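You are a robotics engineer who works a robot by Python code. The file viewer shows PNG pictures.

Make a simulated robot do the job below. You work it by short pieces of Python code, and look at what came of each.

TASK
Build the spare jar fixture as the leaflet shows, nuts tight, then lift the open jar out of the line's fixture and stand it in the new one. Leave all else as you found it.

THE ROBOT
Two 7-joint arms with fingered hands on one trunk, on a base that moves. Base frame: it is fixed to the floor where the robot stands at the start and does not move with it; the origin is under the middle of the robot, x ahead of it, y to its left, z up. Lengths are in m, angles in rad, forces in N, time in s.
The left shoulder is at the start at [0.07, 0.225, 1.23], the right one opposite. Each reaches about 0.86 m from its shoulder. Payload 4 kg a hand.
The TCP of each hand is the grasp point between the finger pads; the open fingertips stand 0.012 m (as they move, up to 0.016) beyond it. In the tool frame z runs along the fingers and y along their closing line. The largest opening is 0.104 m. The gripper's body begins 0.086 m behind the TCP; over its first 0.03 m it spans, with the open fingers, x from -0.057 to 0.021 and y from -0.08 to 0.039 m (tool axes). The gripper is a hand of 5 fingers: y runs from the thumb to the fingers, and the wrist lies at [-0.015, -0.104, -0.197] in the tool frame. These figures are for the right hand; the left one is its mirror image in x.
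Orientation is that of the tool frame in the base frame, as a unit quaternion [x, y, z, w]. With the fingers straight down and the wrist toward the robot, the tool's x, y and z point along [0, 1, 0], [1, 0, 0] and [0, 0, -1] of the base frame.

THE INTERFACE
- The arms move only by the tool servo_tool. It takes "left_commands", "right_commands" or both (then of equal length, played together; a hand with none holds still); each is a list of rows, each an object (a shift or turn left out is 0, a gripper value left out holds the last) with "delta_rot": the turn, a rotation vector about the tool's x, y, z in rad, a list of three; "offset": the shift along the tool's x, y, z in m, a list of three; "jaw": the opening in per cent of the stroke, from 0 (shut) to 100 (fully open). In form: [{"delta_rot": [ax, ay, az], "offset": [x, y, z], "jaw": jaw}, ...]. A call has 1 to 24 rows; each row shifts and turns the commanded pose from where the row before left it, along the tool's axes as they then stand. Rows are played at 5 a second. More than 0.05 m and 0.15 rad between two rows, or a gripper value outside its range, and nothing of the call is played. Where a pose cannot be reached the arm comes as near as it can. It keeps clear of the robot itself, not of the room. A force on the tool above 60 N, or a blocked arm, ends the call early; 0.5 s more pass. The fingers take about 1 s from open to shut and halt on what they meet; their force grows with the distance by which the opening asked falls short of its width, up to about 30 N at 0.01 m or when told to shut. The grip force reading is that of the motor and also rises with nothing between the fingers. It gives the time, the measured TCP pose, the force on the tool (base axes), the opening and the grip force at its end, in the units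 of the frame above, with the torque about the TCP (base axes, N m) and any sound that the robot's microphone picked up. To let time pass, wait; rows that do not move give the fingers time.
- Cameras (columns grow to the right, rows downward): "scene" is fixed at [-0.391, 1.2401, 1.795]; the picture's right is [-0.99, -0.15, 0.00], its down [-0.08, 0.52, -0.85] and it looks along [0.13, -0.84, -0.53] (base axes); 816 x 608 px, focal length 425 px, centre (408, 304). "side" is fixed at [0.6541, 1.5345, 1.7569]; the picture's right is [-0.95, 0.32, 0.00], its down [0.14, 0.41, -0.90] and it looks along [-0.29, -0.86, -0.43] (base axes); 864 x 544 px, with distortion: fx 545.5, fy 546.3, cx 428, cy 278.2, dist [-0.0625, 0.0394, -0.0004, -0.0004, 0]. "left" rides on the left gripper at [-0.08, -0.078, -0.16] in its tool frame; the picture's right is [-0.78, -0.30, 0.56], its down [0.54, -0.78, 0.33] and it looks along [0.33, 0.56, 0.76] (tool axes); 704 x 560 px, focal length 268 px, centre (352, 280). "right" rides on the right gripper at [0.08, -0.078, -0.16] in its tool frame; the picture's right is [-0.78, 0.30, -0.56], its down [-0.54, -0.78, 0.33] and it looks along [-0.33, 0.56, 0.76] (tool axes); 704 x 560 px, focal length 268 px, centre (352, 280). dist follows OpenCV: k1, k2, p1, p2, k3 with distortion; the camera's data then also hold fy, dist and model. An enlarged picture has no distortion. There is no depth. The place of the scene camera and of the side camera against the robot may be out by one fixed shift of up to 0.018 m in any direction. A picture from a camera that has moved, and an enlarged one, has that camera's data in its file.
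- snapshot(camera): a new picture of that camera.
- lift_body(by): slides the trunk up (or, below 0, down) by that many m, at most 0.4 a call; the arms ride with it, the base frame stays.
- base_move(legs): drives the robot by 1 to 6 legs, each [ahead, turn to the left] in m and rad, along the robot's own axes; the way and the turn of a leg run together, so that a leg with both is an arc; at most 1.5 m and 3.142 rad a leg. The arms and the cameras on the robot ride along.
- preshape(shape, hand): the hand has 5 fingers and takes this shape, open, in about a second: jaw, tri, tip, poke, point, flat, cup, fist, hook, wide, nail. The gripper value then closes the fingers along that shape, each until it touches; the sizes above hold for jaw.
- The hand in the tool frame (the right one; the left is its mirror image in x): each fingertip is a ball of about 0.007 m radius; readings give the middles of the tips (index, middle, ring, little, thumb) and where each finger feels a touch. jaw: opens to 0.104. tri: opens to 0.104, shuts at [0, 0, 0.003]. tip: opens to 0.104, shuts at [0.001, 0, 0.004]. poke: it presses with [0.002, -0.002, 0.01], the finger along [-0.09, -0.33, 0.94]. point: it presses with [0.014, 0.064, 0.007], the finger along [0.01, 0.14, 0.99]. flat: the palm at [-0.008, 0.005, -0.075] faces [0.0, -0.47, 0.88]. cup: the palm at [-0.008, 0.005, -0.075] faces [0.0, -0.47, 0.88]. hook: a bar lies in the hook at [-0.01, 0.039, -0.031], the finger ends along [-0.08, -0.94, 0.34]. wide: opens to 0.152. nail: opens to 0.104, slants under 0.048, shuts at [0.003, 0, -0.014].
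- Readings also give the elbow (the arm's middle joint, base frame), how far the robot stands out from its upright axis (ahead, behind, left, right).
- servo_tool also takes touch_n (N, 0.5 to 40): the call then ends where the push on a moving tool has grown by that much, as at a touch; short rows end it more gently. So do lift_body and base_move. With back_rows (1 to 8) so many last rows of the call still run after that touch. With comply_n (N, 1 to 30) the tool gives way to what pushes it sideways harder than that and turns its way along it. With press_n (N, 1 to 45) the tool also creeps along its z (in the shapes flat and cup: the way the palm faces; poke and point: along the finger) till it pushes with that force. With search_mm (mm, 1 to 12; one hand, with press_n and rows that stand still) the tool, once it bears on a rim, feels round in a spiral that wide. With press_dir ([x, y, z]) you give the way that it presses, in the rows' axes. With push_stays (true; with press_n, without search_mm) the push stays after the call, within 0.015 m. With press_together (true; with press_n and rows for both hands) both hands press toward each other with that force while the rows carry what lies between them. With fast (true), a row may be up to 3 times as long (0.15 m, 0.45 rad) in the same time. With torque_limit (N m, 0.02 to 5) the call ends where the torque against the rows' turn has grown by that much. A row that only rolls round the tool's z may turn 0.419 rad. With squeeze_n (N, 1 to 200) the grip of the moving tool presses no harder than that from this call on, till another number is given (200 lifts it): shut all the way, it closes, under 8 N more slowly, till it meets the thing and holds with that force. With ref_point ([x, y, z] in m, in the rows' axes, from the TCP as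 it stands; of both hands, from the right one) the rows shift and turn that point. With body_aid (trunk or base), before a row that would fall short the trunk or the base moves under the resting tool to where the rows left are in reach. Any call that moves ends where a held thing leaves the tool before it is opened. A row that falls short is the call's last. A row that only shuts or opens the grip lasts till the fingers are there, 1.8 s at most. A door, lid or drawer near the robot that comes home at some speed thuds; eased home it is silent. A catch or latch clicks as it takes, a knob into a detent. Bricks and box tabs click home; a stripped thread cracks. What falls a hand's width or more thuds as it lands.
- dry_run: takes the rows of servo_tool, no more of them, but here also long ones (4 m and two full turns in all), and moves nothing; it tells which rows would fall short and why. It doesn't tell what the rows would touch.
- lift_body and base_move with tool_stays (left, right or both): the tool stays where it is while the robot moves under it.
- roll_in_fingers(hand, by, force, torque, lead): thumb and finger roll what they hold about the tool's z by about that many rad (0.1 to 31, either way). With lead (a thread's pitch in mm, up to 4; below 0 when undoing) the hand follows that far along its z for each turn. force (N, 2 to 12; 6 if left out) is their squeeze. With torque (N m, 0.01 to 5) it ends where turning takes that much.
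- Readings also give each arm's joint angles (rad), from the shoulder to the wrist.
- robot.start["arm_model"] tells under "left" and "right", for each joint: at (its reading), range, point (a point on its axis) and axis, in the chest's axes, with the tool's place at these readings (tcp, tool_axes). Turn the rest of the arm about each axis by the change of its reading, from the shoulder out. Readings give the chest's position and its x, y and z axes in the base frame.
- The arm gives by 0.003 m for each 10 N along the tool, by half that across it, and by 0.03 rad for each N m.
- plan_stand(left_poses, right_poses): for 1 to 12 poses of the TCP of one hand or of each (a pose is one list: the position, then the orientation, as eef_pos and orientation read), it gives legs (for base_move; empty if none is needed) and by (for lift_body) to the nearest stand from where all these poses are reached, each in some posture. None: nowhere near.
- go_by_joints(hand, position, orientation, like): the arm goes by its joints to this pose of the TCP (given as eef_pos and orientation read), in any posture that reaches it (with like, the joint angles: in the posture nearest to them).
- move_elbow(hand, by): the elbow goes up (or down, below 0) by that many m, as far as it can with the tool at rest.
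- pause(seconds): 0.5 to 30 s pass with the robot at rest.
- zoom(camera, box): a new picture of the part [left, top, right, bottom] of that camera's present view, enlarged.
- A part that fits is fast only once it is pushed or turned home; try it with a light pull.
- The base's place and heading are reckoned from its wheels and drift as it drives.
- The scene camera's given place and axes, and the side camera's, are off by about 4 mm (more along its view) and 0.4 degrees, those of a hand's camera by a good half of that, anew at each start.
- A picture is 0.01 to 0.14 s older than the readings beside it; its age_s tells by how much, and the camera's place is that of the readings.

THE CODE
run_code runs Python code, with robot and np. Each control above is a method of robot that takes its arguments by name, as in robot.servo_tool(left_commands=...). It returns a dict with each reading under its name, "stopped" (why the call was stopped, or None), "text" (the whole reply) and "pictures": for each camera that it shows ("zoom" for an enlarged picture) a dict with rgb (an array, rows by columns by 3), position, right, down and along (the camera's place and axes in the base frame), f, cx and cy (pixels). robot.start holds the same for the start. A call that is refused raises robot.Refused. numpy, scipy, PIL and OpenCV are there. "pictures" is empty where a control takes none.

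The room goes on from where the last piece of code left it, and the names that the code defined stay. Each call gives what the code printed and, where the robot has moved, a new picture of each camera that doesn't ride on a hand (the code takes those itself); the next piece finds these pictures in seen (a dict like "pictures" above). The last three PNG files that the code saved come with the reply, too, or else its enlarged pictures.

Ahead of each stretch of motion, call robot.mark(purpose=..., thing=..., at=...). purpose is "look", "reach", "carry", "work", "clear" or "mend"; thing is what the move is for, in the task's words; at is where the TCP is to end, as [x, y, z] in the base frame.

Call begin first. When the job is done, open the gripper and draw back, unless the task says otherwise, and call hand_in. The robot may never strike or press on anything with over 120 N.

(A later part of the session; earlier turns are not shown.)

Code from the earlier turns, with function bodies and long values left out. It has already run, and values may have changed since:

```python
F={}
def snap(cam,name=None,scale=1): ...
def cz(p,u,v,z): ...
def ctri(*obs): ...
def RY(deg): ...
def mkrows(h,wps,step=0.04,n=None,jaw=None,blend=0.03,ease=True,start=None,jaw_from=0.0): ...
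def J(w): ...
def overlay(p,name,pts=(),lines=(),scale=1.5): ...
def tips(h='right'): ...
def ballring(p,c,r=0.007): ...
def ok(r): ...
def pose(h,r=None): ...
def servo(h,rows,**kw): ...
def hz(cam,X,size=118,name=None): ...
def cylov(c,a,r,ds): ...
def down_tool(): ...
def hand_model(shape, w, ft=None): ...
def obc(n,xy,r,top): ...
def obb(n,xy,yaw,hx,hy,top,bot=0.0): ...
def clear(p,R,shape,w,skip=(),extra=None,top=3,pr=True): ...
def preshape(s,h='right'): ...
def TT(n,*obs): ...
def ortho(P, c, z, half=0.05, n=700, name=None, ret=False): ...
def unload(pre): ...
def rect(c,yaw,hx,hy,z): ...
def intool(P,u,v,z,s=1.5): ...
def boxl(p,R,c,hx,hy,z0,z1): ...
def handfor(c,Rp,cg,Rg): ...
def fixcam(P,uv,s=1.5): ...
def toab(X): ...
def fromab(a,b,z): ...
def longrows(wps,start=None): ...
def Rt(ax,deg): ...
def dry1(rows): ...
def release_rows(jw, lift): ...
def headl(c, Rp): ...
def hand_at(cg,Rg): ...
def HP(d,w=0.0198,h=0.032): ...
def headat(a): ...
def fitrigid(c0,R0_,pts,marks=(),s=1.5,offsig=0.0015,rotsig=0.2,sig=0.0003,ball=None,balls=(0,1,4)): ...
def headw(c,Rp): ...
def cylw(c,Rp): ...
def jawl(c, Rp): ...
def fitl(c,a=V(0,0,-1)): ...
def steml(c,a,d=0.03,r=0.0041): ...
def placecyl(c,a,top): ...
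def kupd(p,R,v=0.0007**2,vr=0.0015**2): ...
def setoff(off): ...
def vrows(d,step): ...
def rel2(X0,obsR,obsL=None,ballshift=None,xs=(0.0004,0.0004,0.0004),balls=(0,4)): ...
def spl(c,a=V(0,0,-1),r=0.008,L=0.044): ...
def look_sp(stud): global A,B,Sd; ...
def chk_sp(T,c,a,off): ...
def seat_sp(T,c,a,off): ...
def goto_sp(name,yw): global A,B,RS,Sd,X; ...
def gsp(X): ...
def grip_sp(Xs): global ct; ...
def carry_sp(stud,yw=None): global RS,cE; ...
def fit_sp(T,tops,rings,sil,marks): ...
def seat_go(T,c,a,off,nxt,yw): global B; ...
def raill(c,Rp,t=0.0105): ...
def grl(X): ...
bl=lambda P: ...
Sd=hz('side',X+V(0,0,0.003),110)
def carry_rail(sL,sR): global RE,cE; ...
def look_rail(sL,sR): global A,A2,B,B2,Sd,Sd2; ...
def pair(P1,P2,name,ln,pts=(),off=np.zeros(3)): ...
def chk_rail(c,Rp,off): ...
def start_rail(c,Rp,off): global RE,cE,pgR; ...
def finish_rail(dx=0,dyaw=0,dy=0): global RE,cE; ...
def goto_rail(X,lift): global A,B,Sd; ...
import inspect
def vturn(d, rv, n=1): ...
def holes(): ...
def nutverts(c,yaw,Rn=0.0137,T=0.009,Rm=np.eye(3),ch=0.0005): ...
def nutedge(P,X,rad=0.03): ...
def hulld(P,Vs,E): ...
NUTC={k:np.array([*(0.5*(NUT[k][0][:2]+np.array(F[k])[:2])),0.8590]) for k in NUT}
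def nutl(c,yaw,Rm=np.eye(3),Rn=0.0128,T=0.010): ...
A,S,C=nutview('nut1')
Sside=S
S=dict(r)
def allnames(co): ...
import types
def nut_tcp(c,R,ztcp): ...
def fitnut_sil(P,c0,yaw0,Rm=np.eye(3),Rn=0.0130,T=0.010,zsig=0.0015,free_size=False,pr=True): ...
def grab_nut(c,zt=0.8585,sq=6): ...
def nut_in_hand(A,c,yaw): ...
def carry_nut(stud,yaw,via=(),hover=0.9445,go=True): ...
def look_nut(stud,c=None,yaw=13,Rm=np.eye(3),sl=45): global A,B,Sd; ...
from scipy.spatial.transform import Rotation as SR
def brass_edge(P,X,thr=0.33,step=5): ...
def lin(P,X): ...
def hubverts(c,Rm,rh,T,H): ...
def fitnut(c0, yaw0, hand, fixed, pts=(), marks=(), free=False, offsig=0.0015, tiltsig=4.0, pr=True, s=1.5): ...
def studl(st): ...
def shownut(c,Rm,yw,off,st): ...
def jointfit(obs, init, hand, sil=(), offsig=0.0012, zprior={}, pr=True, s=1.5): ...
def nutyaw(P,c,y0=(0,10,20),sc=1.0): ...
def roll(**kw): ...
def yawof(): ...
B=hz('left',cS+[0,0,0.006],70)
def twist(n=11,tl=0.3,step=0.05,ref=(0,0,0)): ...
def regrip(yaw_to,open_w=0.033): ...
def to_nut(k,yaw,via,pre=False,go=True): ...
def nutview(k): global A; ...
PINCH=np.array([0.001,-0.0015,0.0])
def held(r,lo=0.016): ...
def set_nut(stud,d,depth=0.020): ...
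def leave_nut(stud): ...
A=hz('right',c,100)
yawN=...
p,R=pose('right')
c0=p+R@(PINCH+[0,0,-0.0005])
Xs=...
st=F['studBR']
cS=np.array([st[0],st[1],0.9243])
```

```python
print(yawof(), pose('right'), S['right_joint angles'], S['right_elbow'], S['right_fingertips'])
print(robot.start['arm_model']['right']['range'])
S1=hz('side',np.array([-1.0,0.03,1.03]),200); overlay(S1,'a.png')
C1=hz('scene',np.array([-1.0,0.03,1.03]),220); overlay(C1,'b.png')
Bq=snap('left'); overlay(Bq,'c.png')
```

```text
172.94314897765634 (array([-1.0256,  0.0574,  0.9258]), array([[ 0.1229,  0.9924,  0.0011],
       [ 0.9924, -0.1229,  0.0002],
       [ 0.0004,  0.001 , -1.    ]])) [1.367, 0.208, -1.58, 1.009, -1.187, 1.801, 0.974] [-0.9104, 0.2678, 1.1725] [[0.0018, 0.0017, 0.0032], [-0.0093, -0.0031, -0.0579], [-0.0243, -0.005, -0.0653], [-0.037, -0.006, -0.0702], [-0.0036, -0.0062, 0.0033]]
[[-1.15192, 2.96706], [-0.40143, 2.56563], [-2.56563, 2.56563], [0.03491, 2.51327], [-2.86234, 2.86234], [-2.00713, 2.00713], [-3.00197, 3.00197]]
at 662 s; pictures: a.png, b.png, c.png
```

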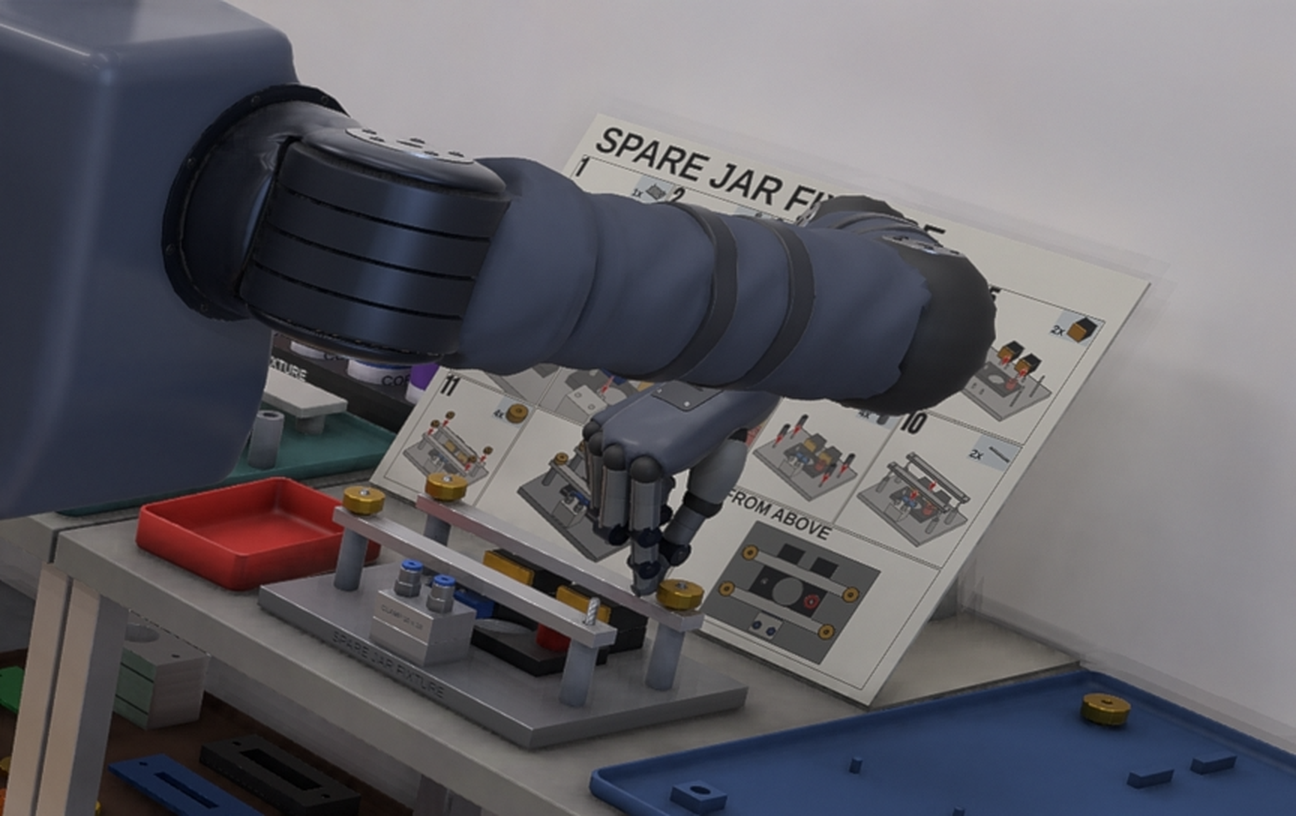

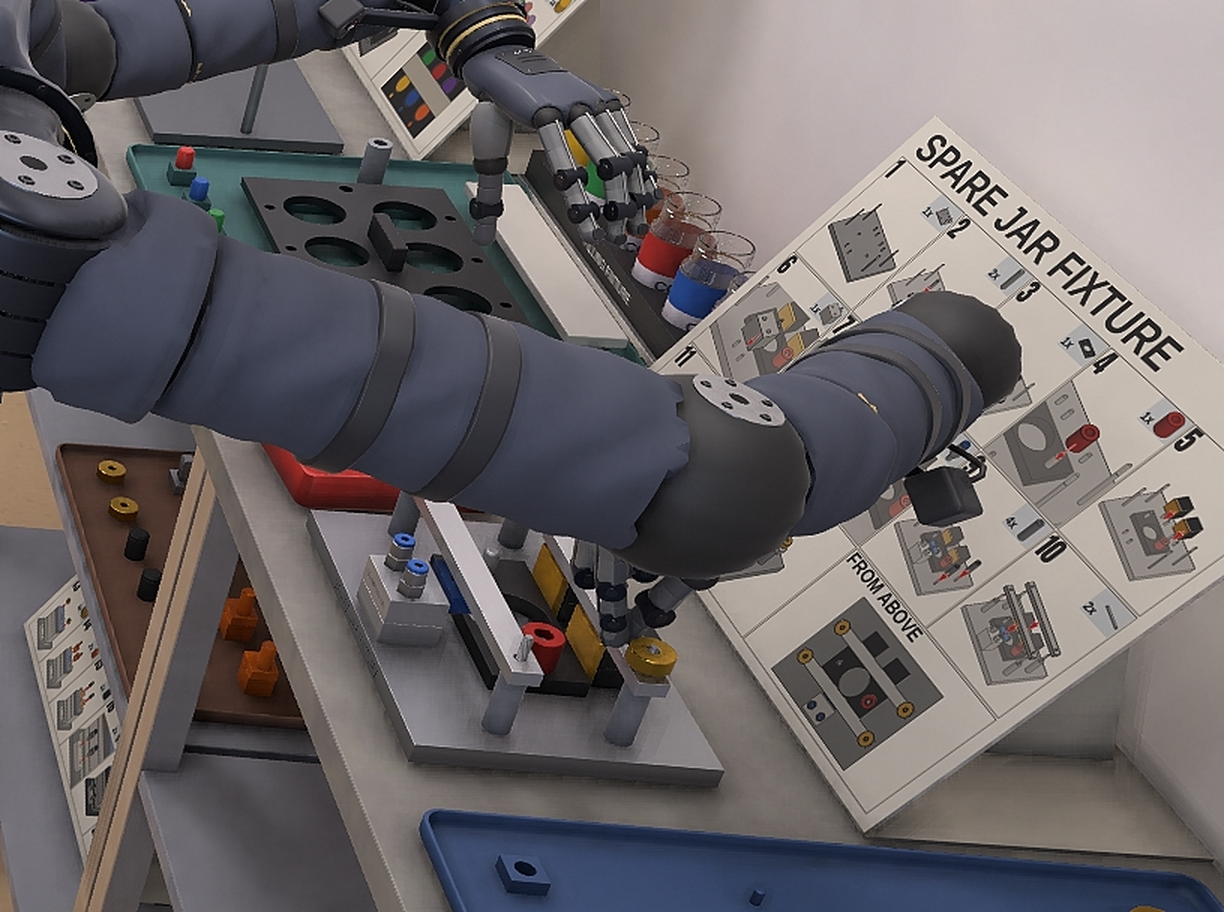

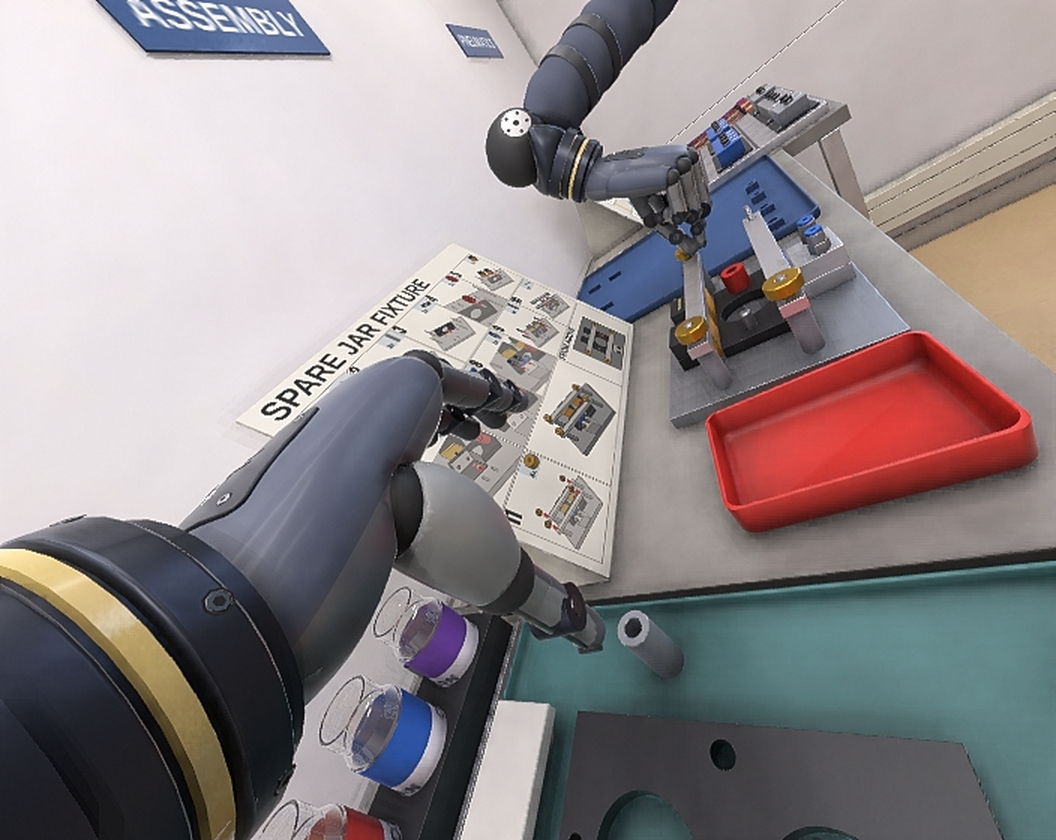

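```python
print(allnames(clear.__code__))
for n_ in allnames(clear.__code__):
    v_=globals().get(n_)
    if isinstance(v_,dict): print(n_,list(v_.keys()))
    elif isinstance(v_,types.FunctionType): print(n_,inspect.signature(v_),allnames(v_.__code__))
p1=np.array([-1.0239,0.3921,0.8817]); R1=RY(-1.7)
for a_,b_ in (((973,187),(1160,510)),((828,167),(940,405))):
    X_=ctri((Sside,a_[0]/1.5,a_[1]/1.5),(C,b_[0]/1.5,b_[1]/1.5))
    X_=X_[0] if isinstance(X_,tuple) else X_
    print(np.round(R1.T@(X_-p1),4))
c=NUTC['nut3']
P1=hz('side',c+[0.02,-0.03,0.09],110); P2=hz('scene',c+[0.02,-0.03,0.09],150)
overlay(P1,'a.png',[c]); overlay(P2,'b.png',[c])
```

```text
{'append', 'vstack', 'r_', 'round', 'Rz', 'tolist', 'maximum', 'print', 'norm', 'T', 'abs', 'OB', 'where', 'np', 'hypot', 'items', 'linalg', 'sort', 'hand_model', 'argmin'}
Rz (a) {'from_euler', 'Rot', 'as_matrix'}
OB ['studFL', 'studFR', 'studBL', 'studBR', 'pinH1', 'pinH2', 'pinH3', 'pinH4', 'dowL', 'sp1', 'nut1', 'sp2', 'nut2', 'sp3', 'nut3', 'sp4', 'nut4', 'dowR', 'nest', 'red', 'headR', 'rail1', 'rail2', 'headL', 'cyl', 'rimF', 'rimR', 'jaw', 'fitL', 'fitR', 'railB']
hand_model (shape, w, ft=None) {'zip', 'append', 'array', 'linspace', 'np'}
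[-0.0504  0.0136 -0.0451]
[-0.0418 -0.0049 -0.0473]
at 662 s; pictures: a.png, b.png
```

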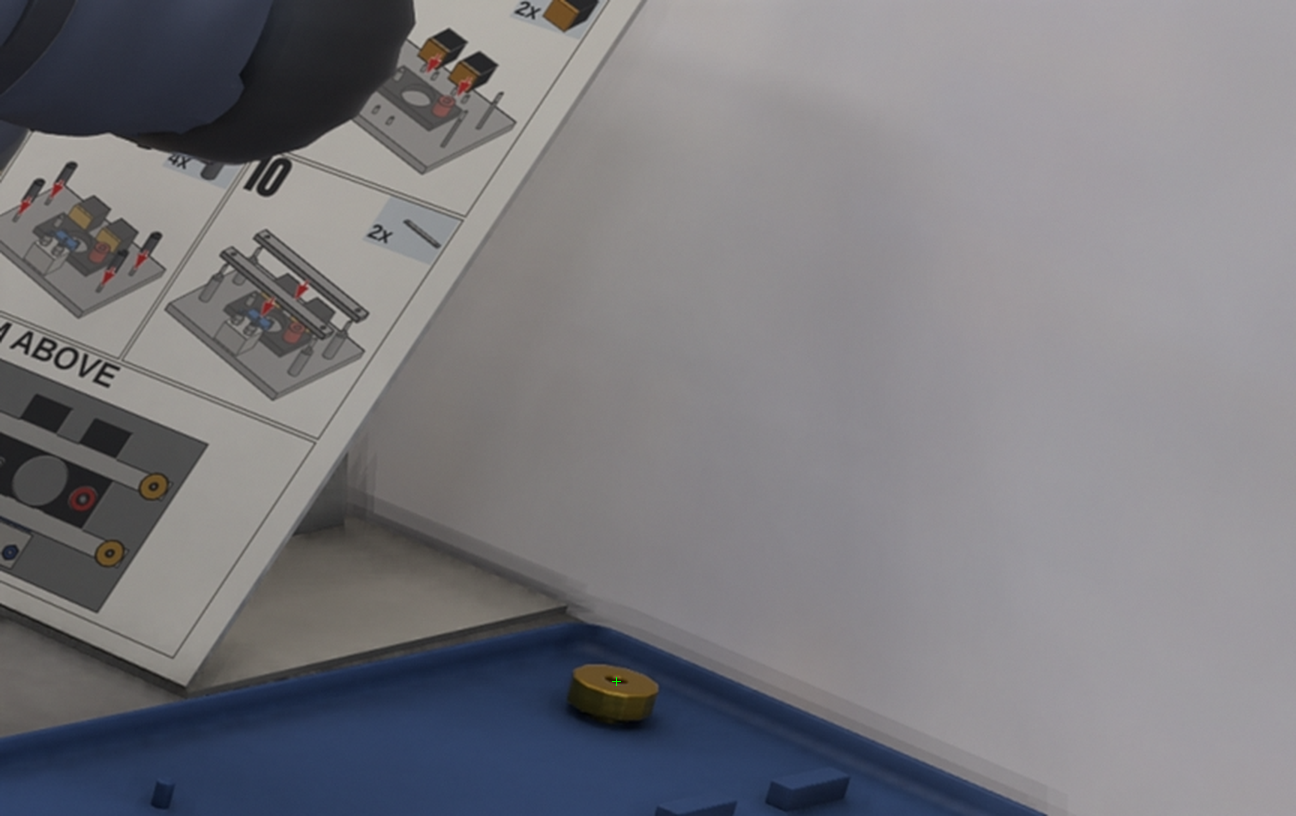

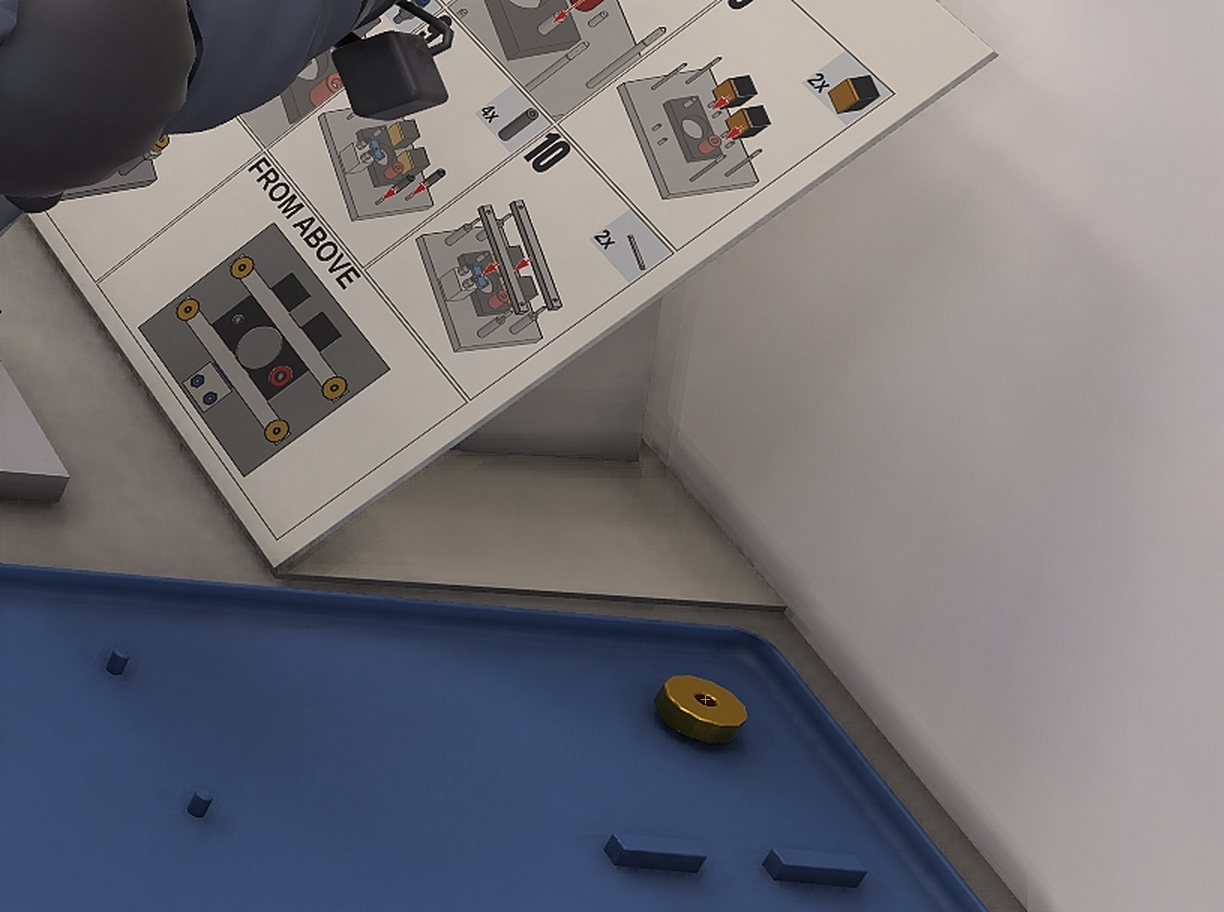

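```python
def tri_(*o):
    X_=ctri(*[(P,u/1.5,v/1.5) for P,u,v in o]); return X_[0] if isinstance(X_,tuple) else X_
Lb=tri_((P1,187,688),(P2,276,570)); Lf=tri_((P1,567,606),(P2,786,608)); Lt=tri_((S1,1149,282),(P2,997,54))
print(Lb,Lf,Lt, cz(P2,1024/1.5,905/1.5,0.842), tri_((P1,345,526),(P2,640,461)))
p,R=pose('right'); camp=p+R@np.array([0.08,-0.078,-0.16])
P3=hz('scene',camp,50); P4=hz('left',camp,120)
along=R@np.array([-0.33,0.56,0.76])
overlay(P3,'a.png',[camp,camp-0.015*along,camp-0.03*along],[ballring(P3,camp-0.015*along,0.026)]); overlay(P4,'b.png',[camp,camp-0.015*along,camp-0.03*along],[ballring(P4,camp-0.015*along,0.026)])
u_=(Lt-Lb)/np.linalg.norm(Lt-Lb); n_=np.cross([0,1,0],u_); n_/=np.linalg.norm(n_); print(n_)
def leafdist(X):
    d=X-Lb; s=np.clip(d@u_,0,np.linalg.norm(Lt-Lb)); y=min(d[1]-s*u_[1],0)
    return np.linalg.norm(d-s*u_-np.array([0,y,0]))
for th in (-5,10,18,25,40):
    Rn=RY(th); g=nut_tcp(NUTC['nut3'],Rn,0.8583)
    cm=g+Rn@(np.array([0.08,-0.078,-0.16])-0.015*np.array([-0.33,0.56,0.76]))
    kn=[g+Rn@np.array(v) for v in ((0.01,0.052,-0.03),(-0.012,0.045,-0.05),(-0.035,0.04,-0.05),(-0.058,0.025,-0.06))]
    print(th,'cam',np.round(cm,3),[round(leafdist(cm+[0,0,dz]),3) for dz in (0,0.022,0.06,0.1)],'min x',round(min(k[0] for k in kn),3),'wrist',np.round(g+Rn@[-0.015,-0.104,-0.197],3))
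```

```text
[-1.1602  0.1248  0.8462] [-1.3496  0.1187  0.8444] [-1.3121  0.117   1.1042] [-1.3511  0.2646  0.842 ] [-1.339   0.0355  0.8438]
[ 0.8617 -0.      0.5074]
-5 cam [-1.2    0.101  1.03 ] [np.float64(0.059), np.float64(0.07), np.float64(0.089), np.float64(0.11)] min x -1.331 wrist [-1.174  0.199  1.055]
10 cam [-1.179  0.124  1.03 ] [np.float64(0.077), np.float64(0.088), np.float64(0.107), np.float64(0.128)] min x -1.328 wrist [-1.179  0.225  1.055]
18 cam [-1.171  0.138  1.03 ] [np.float64(0.086), np.float64(0.097), np.float64(0.116), np.float64(0.136)] min x -1.328 wrist [-1.185  0.238  1.055]
25 cam [-1.165  0.151  1.03 ] [np.float64(0.094), np.float64(0.105), np.float64(0.124), np.float64(0.144)] min x -1.33 wrist [-1.191  0.249  1.055]
40 cam [-1.158  0.182  1.03 ] [np.float64(0.113), np.float64(0.123), np.float64(0.14), np.float64(0.159)] min x -1.336 wrist [-1.209  0.27   1.055]
at 662 s; pictures: a.png, b.png
```

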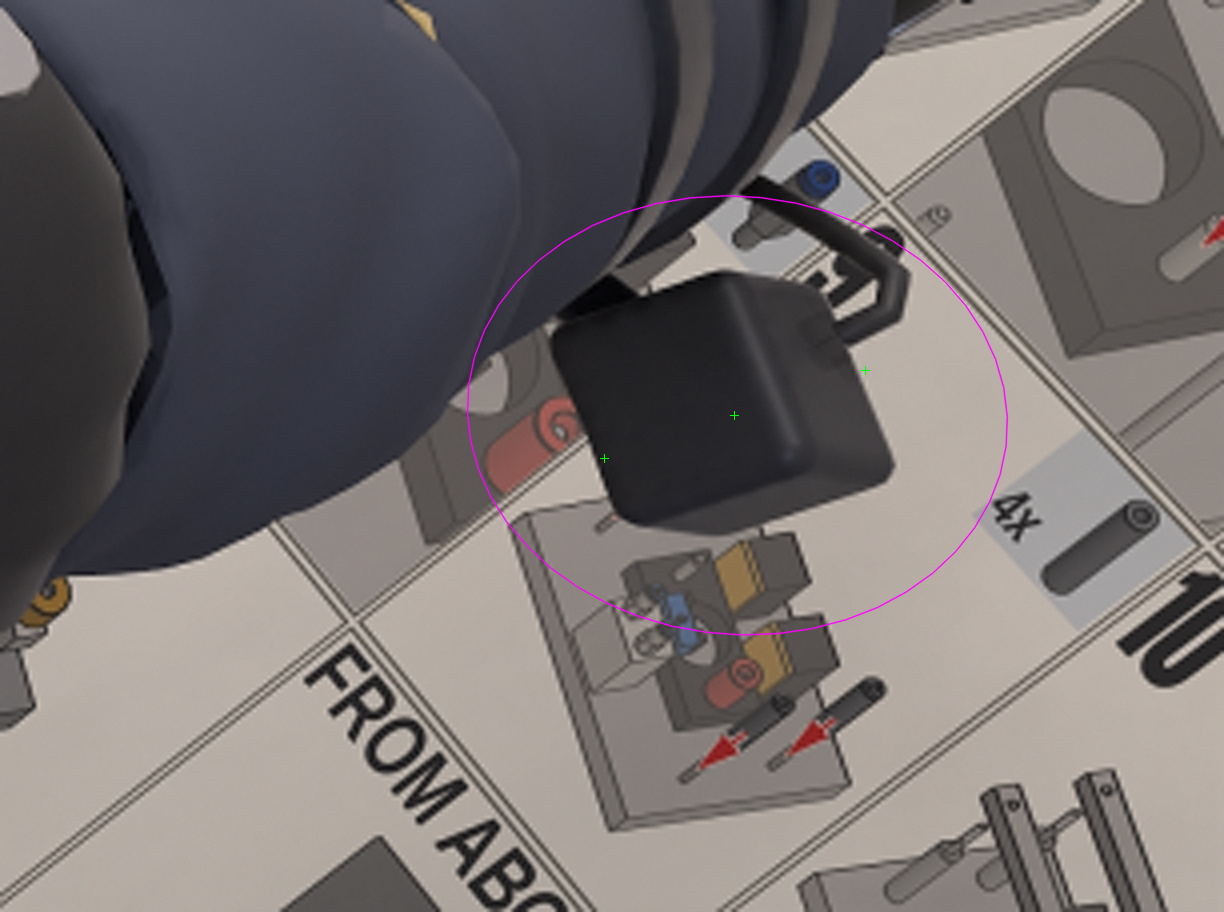

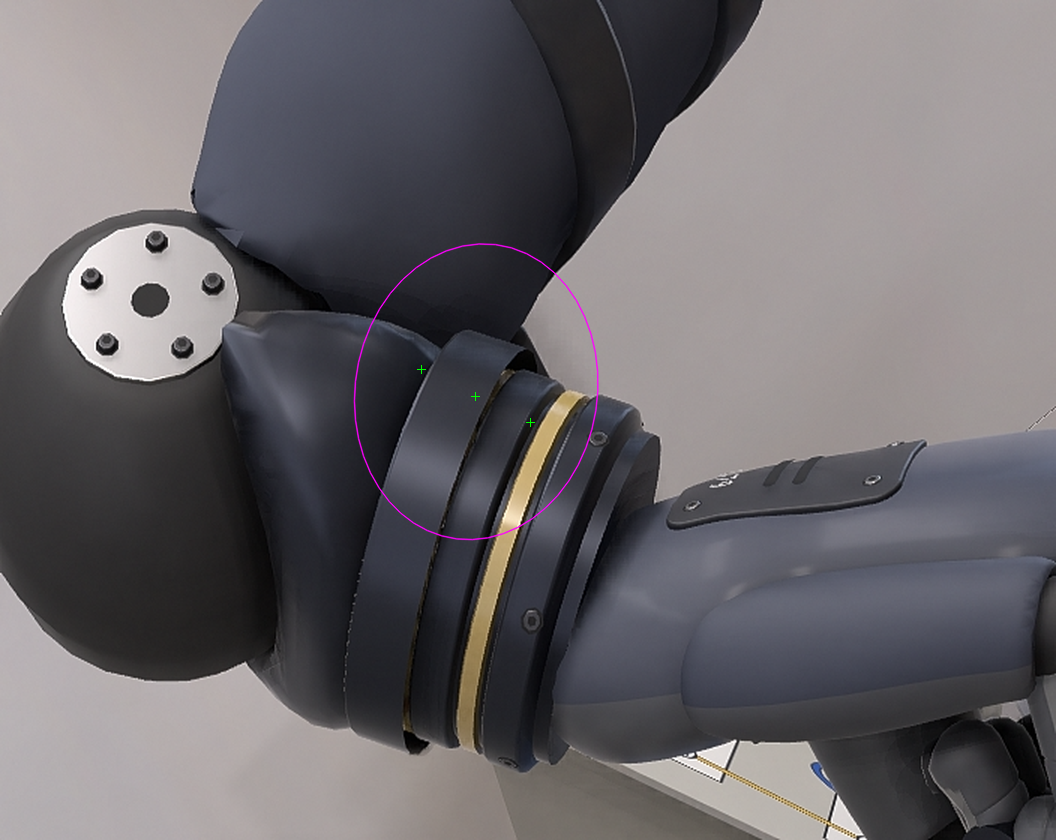

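```python
p,R=pose('right'); Rn=RY(10); g=nut_tcp(NUTC['nut3'],Rn,0.882)+[0.001,0,0]
wps=[(p+[0.002,-0.002,0.022],R),(np.array([-1.032,0.08,0.968]),RY(-155)),(np.array([-1.085,0.185,0.968]),RY(-80)),(np.array([-1.185,0.215,0.958]),RY(-5)),(np.array([g[0],g[1],0.925]),Rn),(g,Rn)]
rows=mkrows('right',wps,jaw=J(0.038),jaw_from=0.15)
print(len(rows), max(np.linalg.norm(x.get('delta_rot',[0,0,0])) for x in rows), [round(x.get('jaw',-1)) for x in rows])
# merged rows for the dry run
def merge(rows,k=2):
    out=[]
    for i in range(0,len(rows),k):
        Rc=np.eye(3); t=np.zeros(3)
        for x in rows[i:i+k]:
            t=t+Rc@np.array(x.get('offset',[0,0,0])); Rc=Rc@SR.from_rotvec(x.get('delta_rot',[0,0,0])).as_matrix()
        out.append({'offset':t.tolist(),'delta_rot':SR.from_matrix(Rc).as_rotvec().tolist()})
    return out
print(robot.dry_run(right_commands=merge(rows,2)+[{'offset':[0,0,0.024]}])['text'])
```

```text
33 0.11706665414324038 [-1, -1, -1, -1, 37, 37, 37, 37, 37, 37, 37, 37, 37, 37, 37, 37, 37, 37, 37, 37, 37, 37, 37, 37, 37, 37, 37, 37, 37, 37, 37, 37, 37]
every row is in reach
right fingertips at the last pose, as now bent (base frame): [[-1.279, 0.191, 0.856], [-1.276, 0.202, 0.917], [-1.277, 0.218, 0.925], [-1.278, 0.23, 0.93], [-1.272, 0.198, 0.856]]
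at 662 s; pictures: scene, side
```

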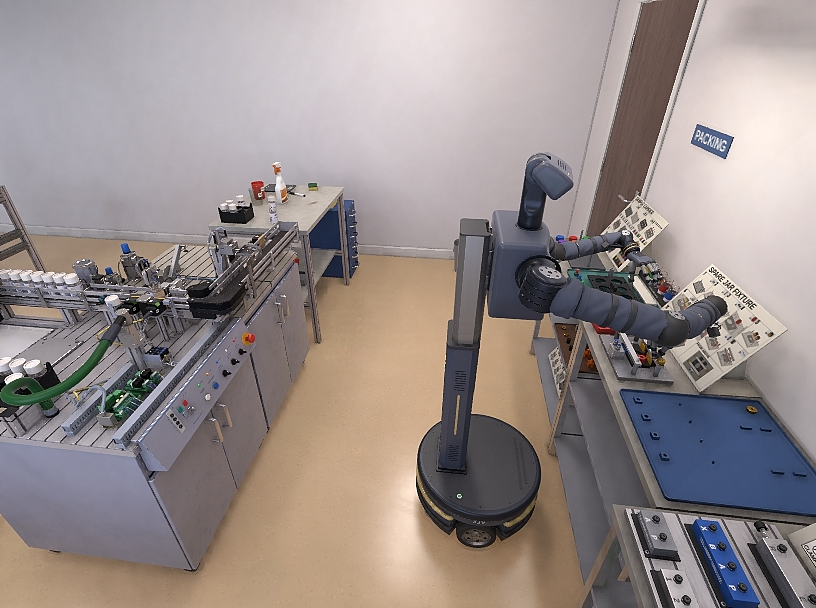

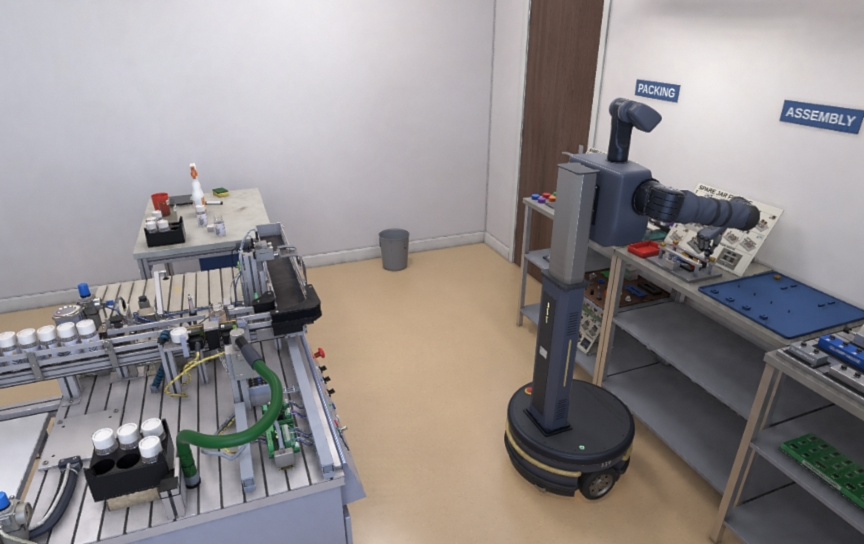

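```python
def track(rows):
    p,R=pose('right'); out=[]
    for x in rows:
        p=p+R@np.array(x.get('offset',[0,0,0])); R=R@SR.from_rotvec(x.get('delta_rot',[0,0,0])).as_matrix(); out.append(p.copy())
    return np.array(out)
tr=track(rows); print(np.round(tr[:9],3))
assert tr[3][2]>0.942
robot.mark(purpose='clear',thing='thumb nut',at=[float(v) for v in tr[8]])
r=ok(servo('right',rows[:9],squeeze_n=6)) 
robot.mark(purpose='reach',thing='thumb nut',at=[float(g[0]),float(g[1]),0.8585])
r=servo('right',rows[9:]+[{'offset':[0,0,0]}] if len(rows[9:])<24 else rows[9:])
print(nutview('nut3'))
P2=hz('scene',NUTC['nut3']+[0.02,-0.03,0.09],150); overlay(P2,'c.png')
```

```text
[[-1.024  0.056  0.942]
 [-1.025  0.06   0.951]
 [-1.027  0.065  0.956]
 [-1.029  0.07   0.96 ]
 [-1.03   0.075  0.964]
 [-1.033  0.082  0.967]
 [-1.037  0.09   0.968]
 [-1.042  0.1    0.968]
 [-1.047  0.109  0.968]]
t 664.7 right pos [-1.0468  0.1087  0.9688] F [-0.4, 0.0, 0.0] M [0.03, 0.02, 0.01] w 0.0348 gf 0.0
t 669.9 right pos [-1.2786  0.1928  0.8826] F [0.1, -0.2, -0.1] M [-0.03, 0.0, 0.0] w 0.0348 gf 0.0
fit [-0.31 -0.26 -0.94 25.41 13.   10.  ] rms px 0.7289189438862933
(array([-1.2776,  0.1913,  0.8581]), np.float64(25.411877732709318))
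at 670 s; pictures: scene, side, a.png, b.png, c.png
```

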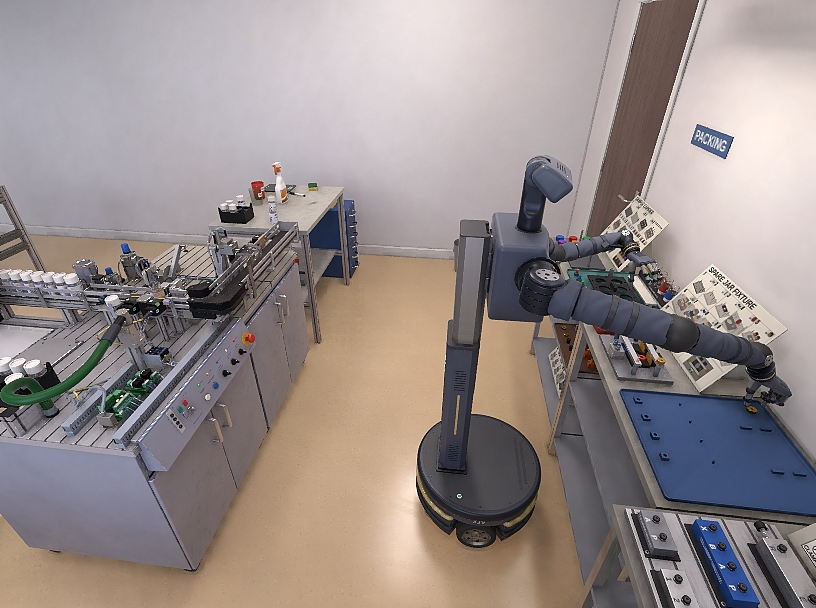

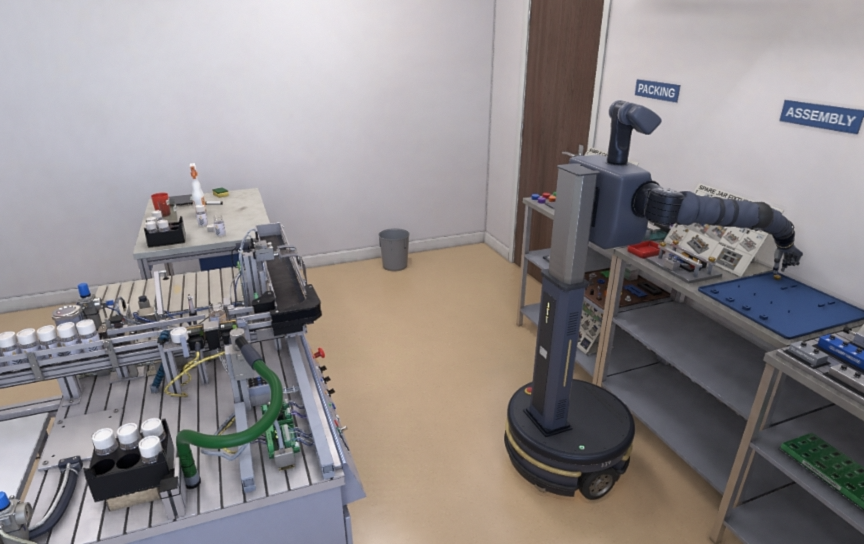

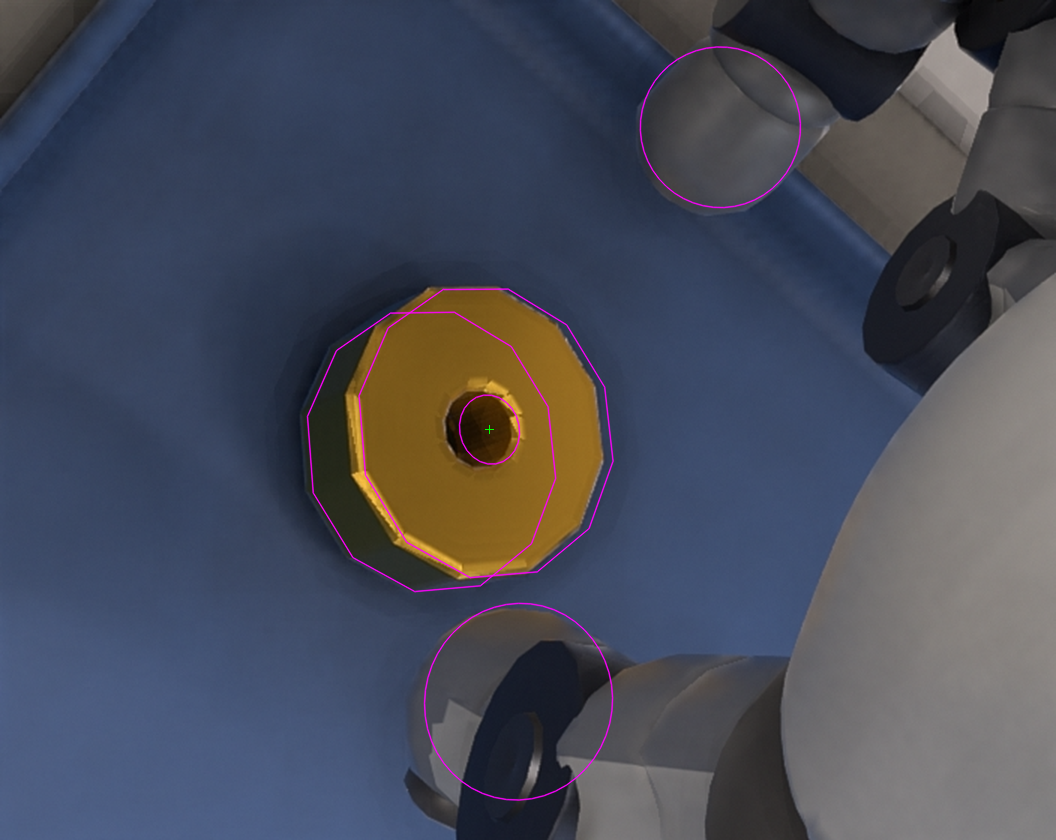

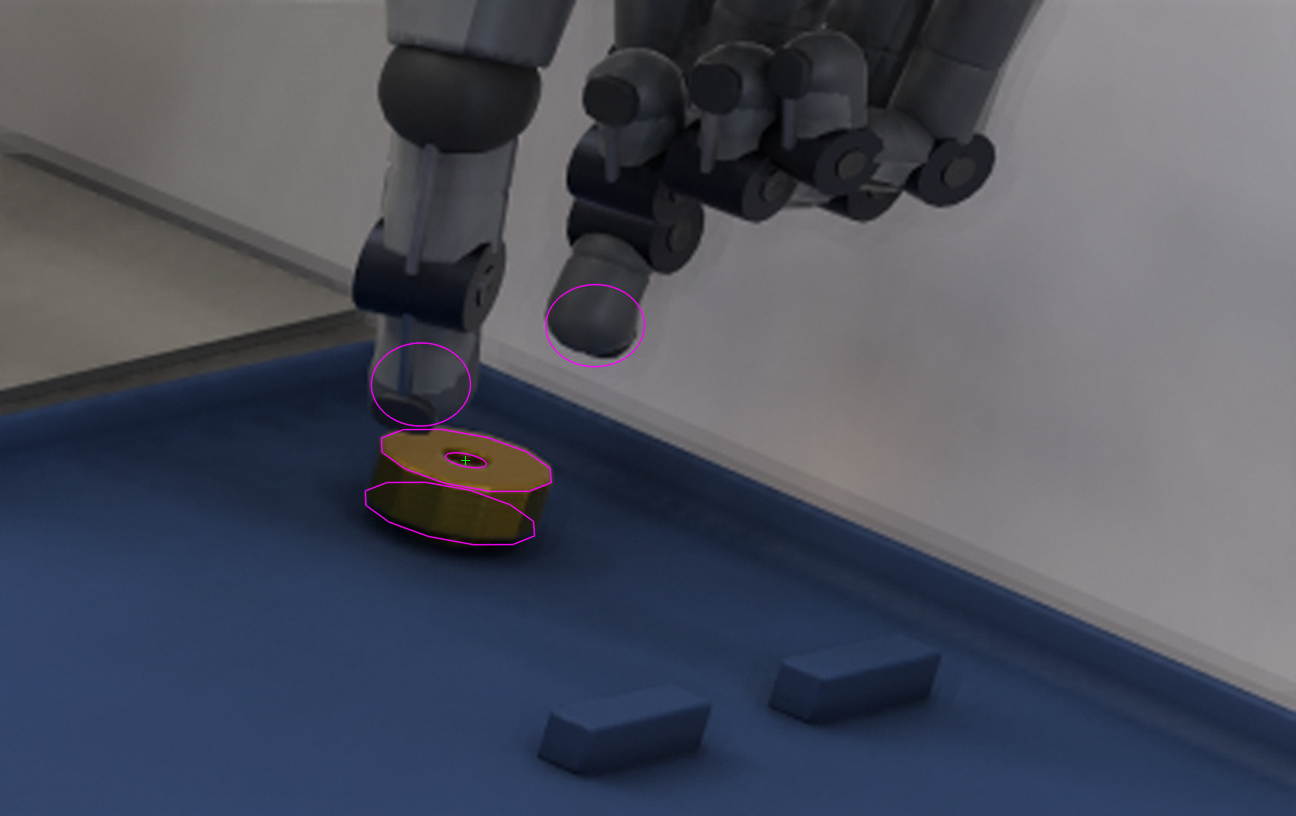

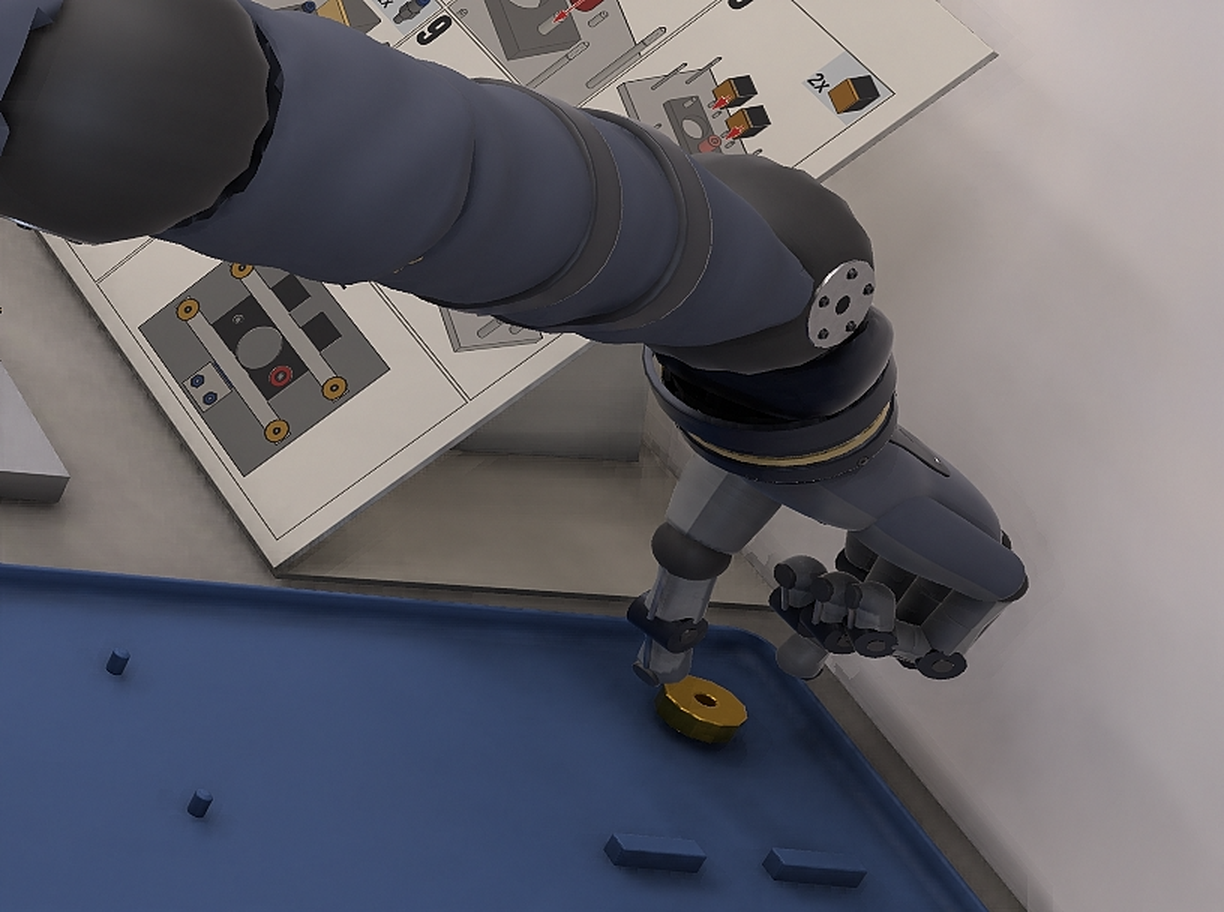

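```python
print([np.round(cz(A,u/1.5,v/1.5,z),4) for u,v,z in ((500,40,0.845),(780,290,0.845),(620,10,0.853),(880,255,0.853))])
p,R=pose('right'); g=nut_tcp(np.array([-1.2773,0.1911,0.859]),R,0.8583); d=g-p; print(np.round(d*1e3,1))
rows=vrows(np.array([d[0],d[1],d[2]*0.4]),0.005)+vrows(np.array([0,0,d[2]*0.6]),0.005)
rows[0]['jaw']=J(0.033)
r=servo('right',rows,touch_n=4)
if not r.get('stopped'):
    r=servo('right',[{'jaw':0}],squeeze_n=6)
p,R=pose('right'); c=p+R@PINCH; c[2]=0.859; T=tips('right')
A=hz('right',c,100); overlay(A,'a.png',[c],nutl(c,25.2)+[ballring(A,T[0]),ballring(A,T[4])])
if held(r): rows=carry_nut('studFR',-5,via=[(-1.17,0.20,0.962),(-1.05,0.14,0.968)],hover=0.946)
```

```text
[array([-1.3173,  0.1761,  0.845 ]), array([-1.3175,  0.2161,  0.845 ]), array([-1.3243,  0.1825,  0.853 ]), array([-1.3237,  0.2206,  0.853 ])]
[ -0.4  -0.9 -24.3]
t 671.2 right pos [-1.2794  0.1915  0.8588] F [-1.1, 0.4, -0.5] M [-0.03, -0.01, -0.05] w 0.0323 gf 0.1
t 672.5 right pos [-1.2795  0.1915  0.859 ] F [0.19, -0.05, -0.27] M [0.0, -0.02, -0.01] w 0.0196 gf 6.2
  | right_touch: [[-0.0001, 0.0136, 0.0038], -, -, -, [0.0005, -0.0122, 0.0032]]
14
every row is in reach
right fingertips at the last pose, as now bent (base frame): [[-0.988, 0.073, 0.941], [-0.966, 0.081, 0.996], [-0.961, 0.096, 1.004], [-0.959, 0.107, 1.01], [-0.953, 0.07, 0.942]]
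at 673 s; pictures: scene, side, a.png
```

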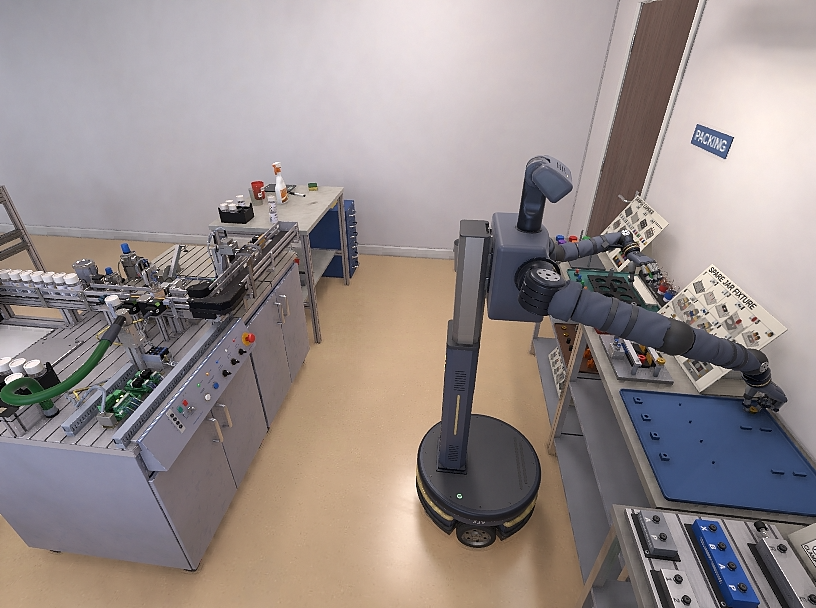

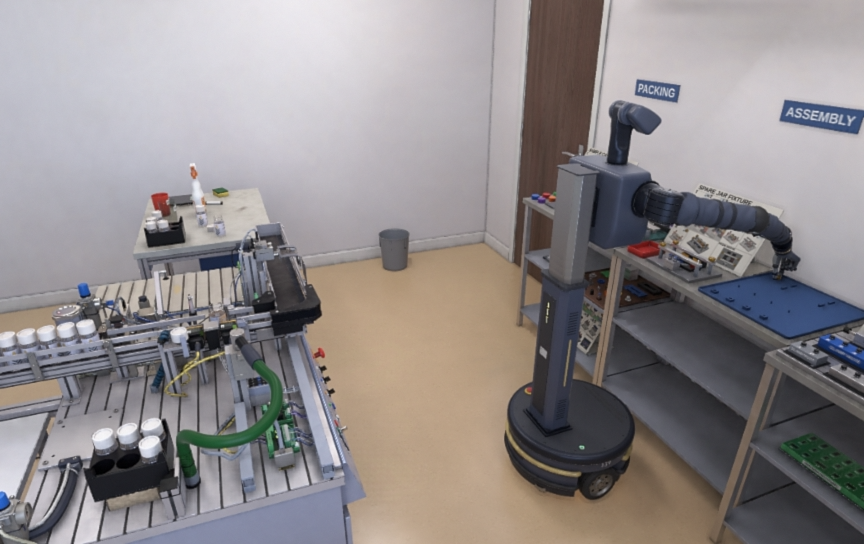

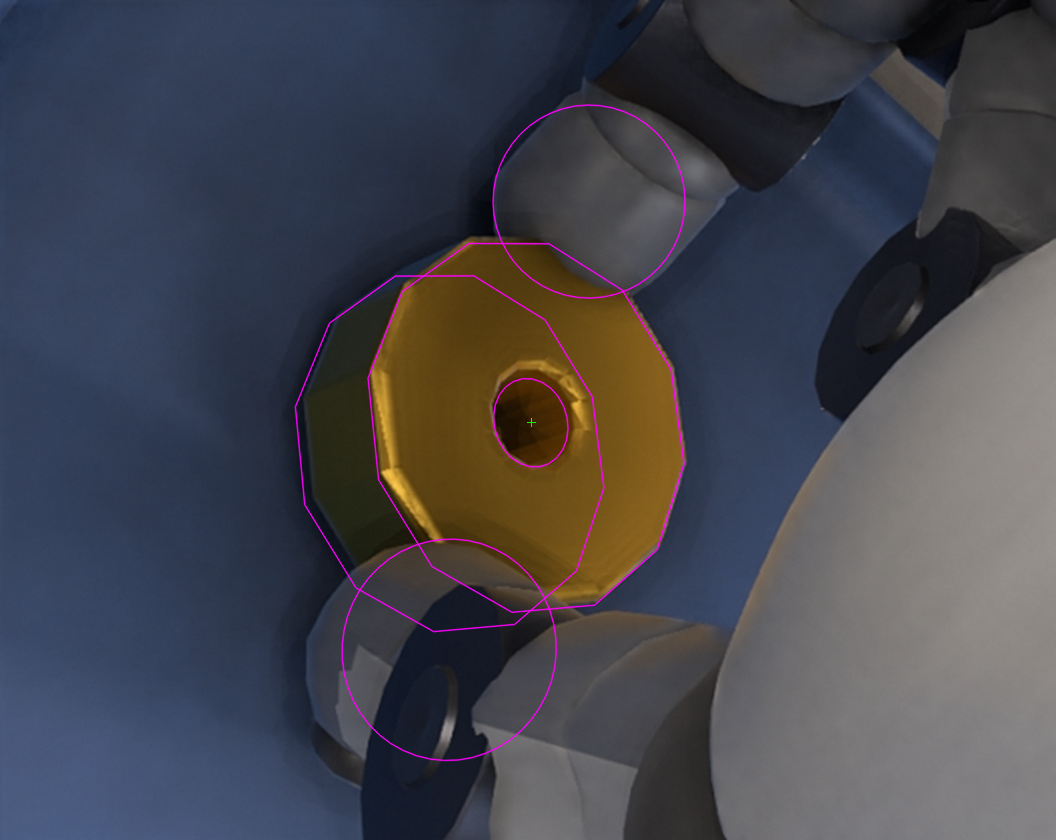

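```python
r=servo('right',rows+[{'offset':[0,0,0]}]*2)
yawN=(25.2-15)%30
look_nut('studFR',yaw=yawN,sl=30)
```

```text
t 675.9 right pos [-0.9695  0.0707  0.9422] F [-0.73, 0.16, -0.73] M [-0.01, -0.02, -0.02] w 0.0195 gf 5.4
  | right_touch: [[-0.0004, 0.0132, 0.004], -, -, -, [0.0004, -0.0122, 0.0022]]
at 676 s; pictures: scene, side, a.png, b.png, c.png
```

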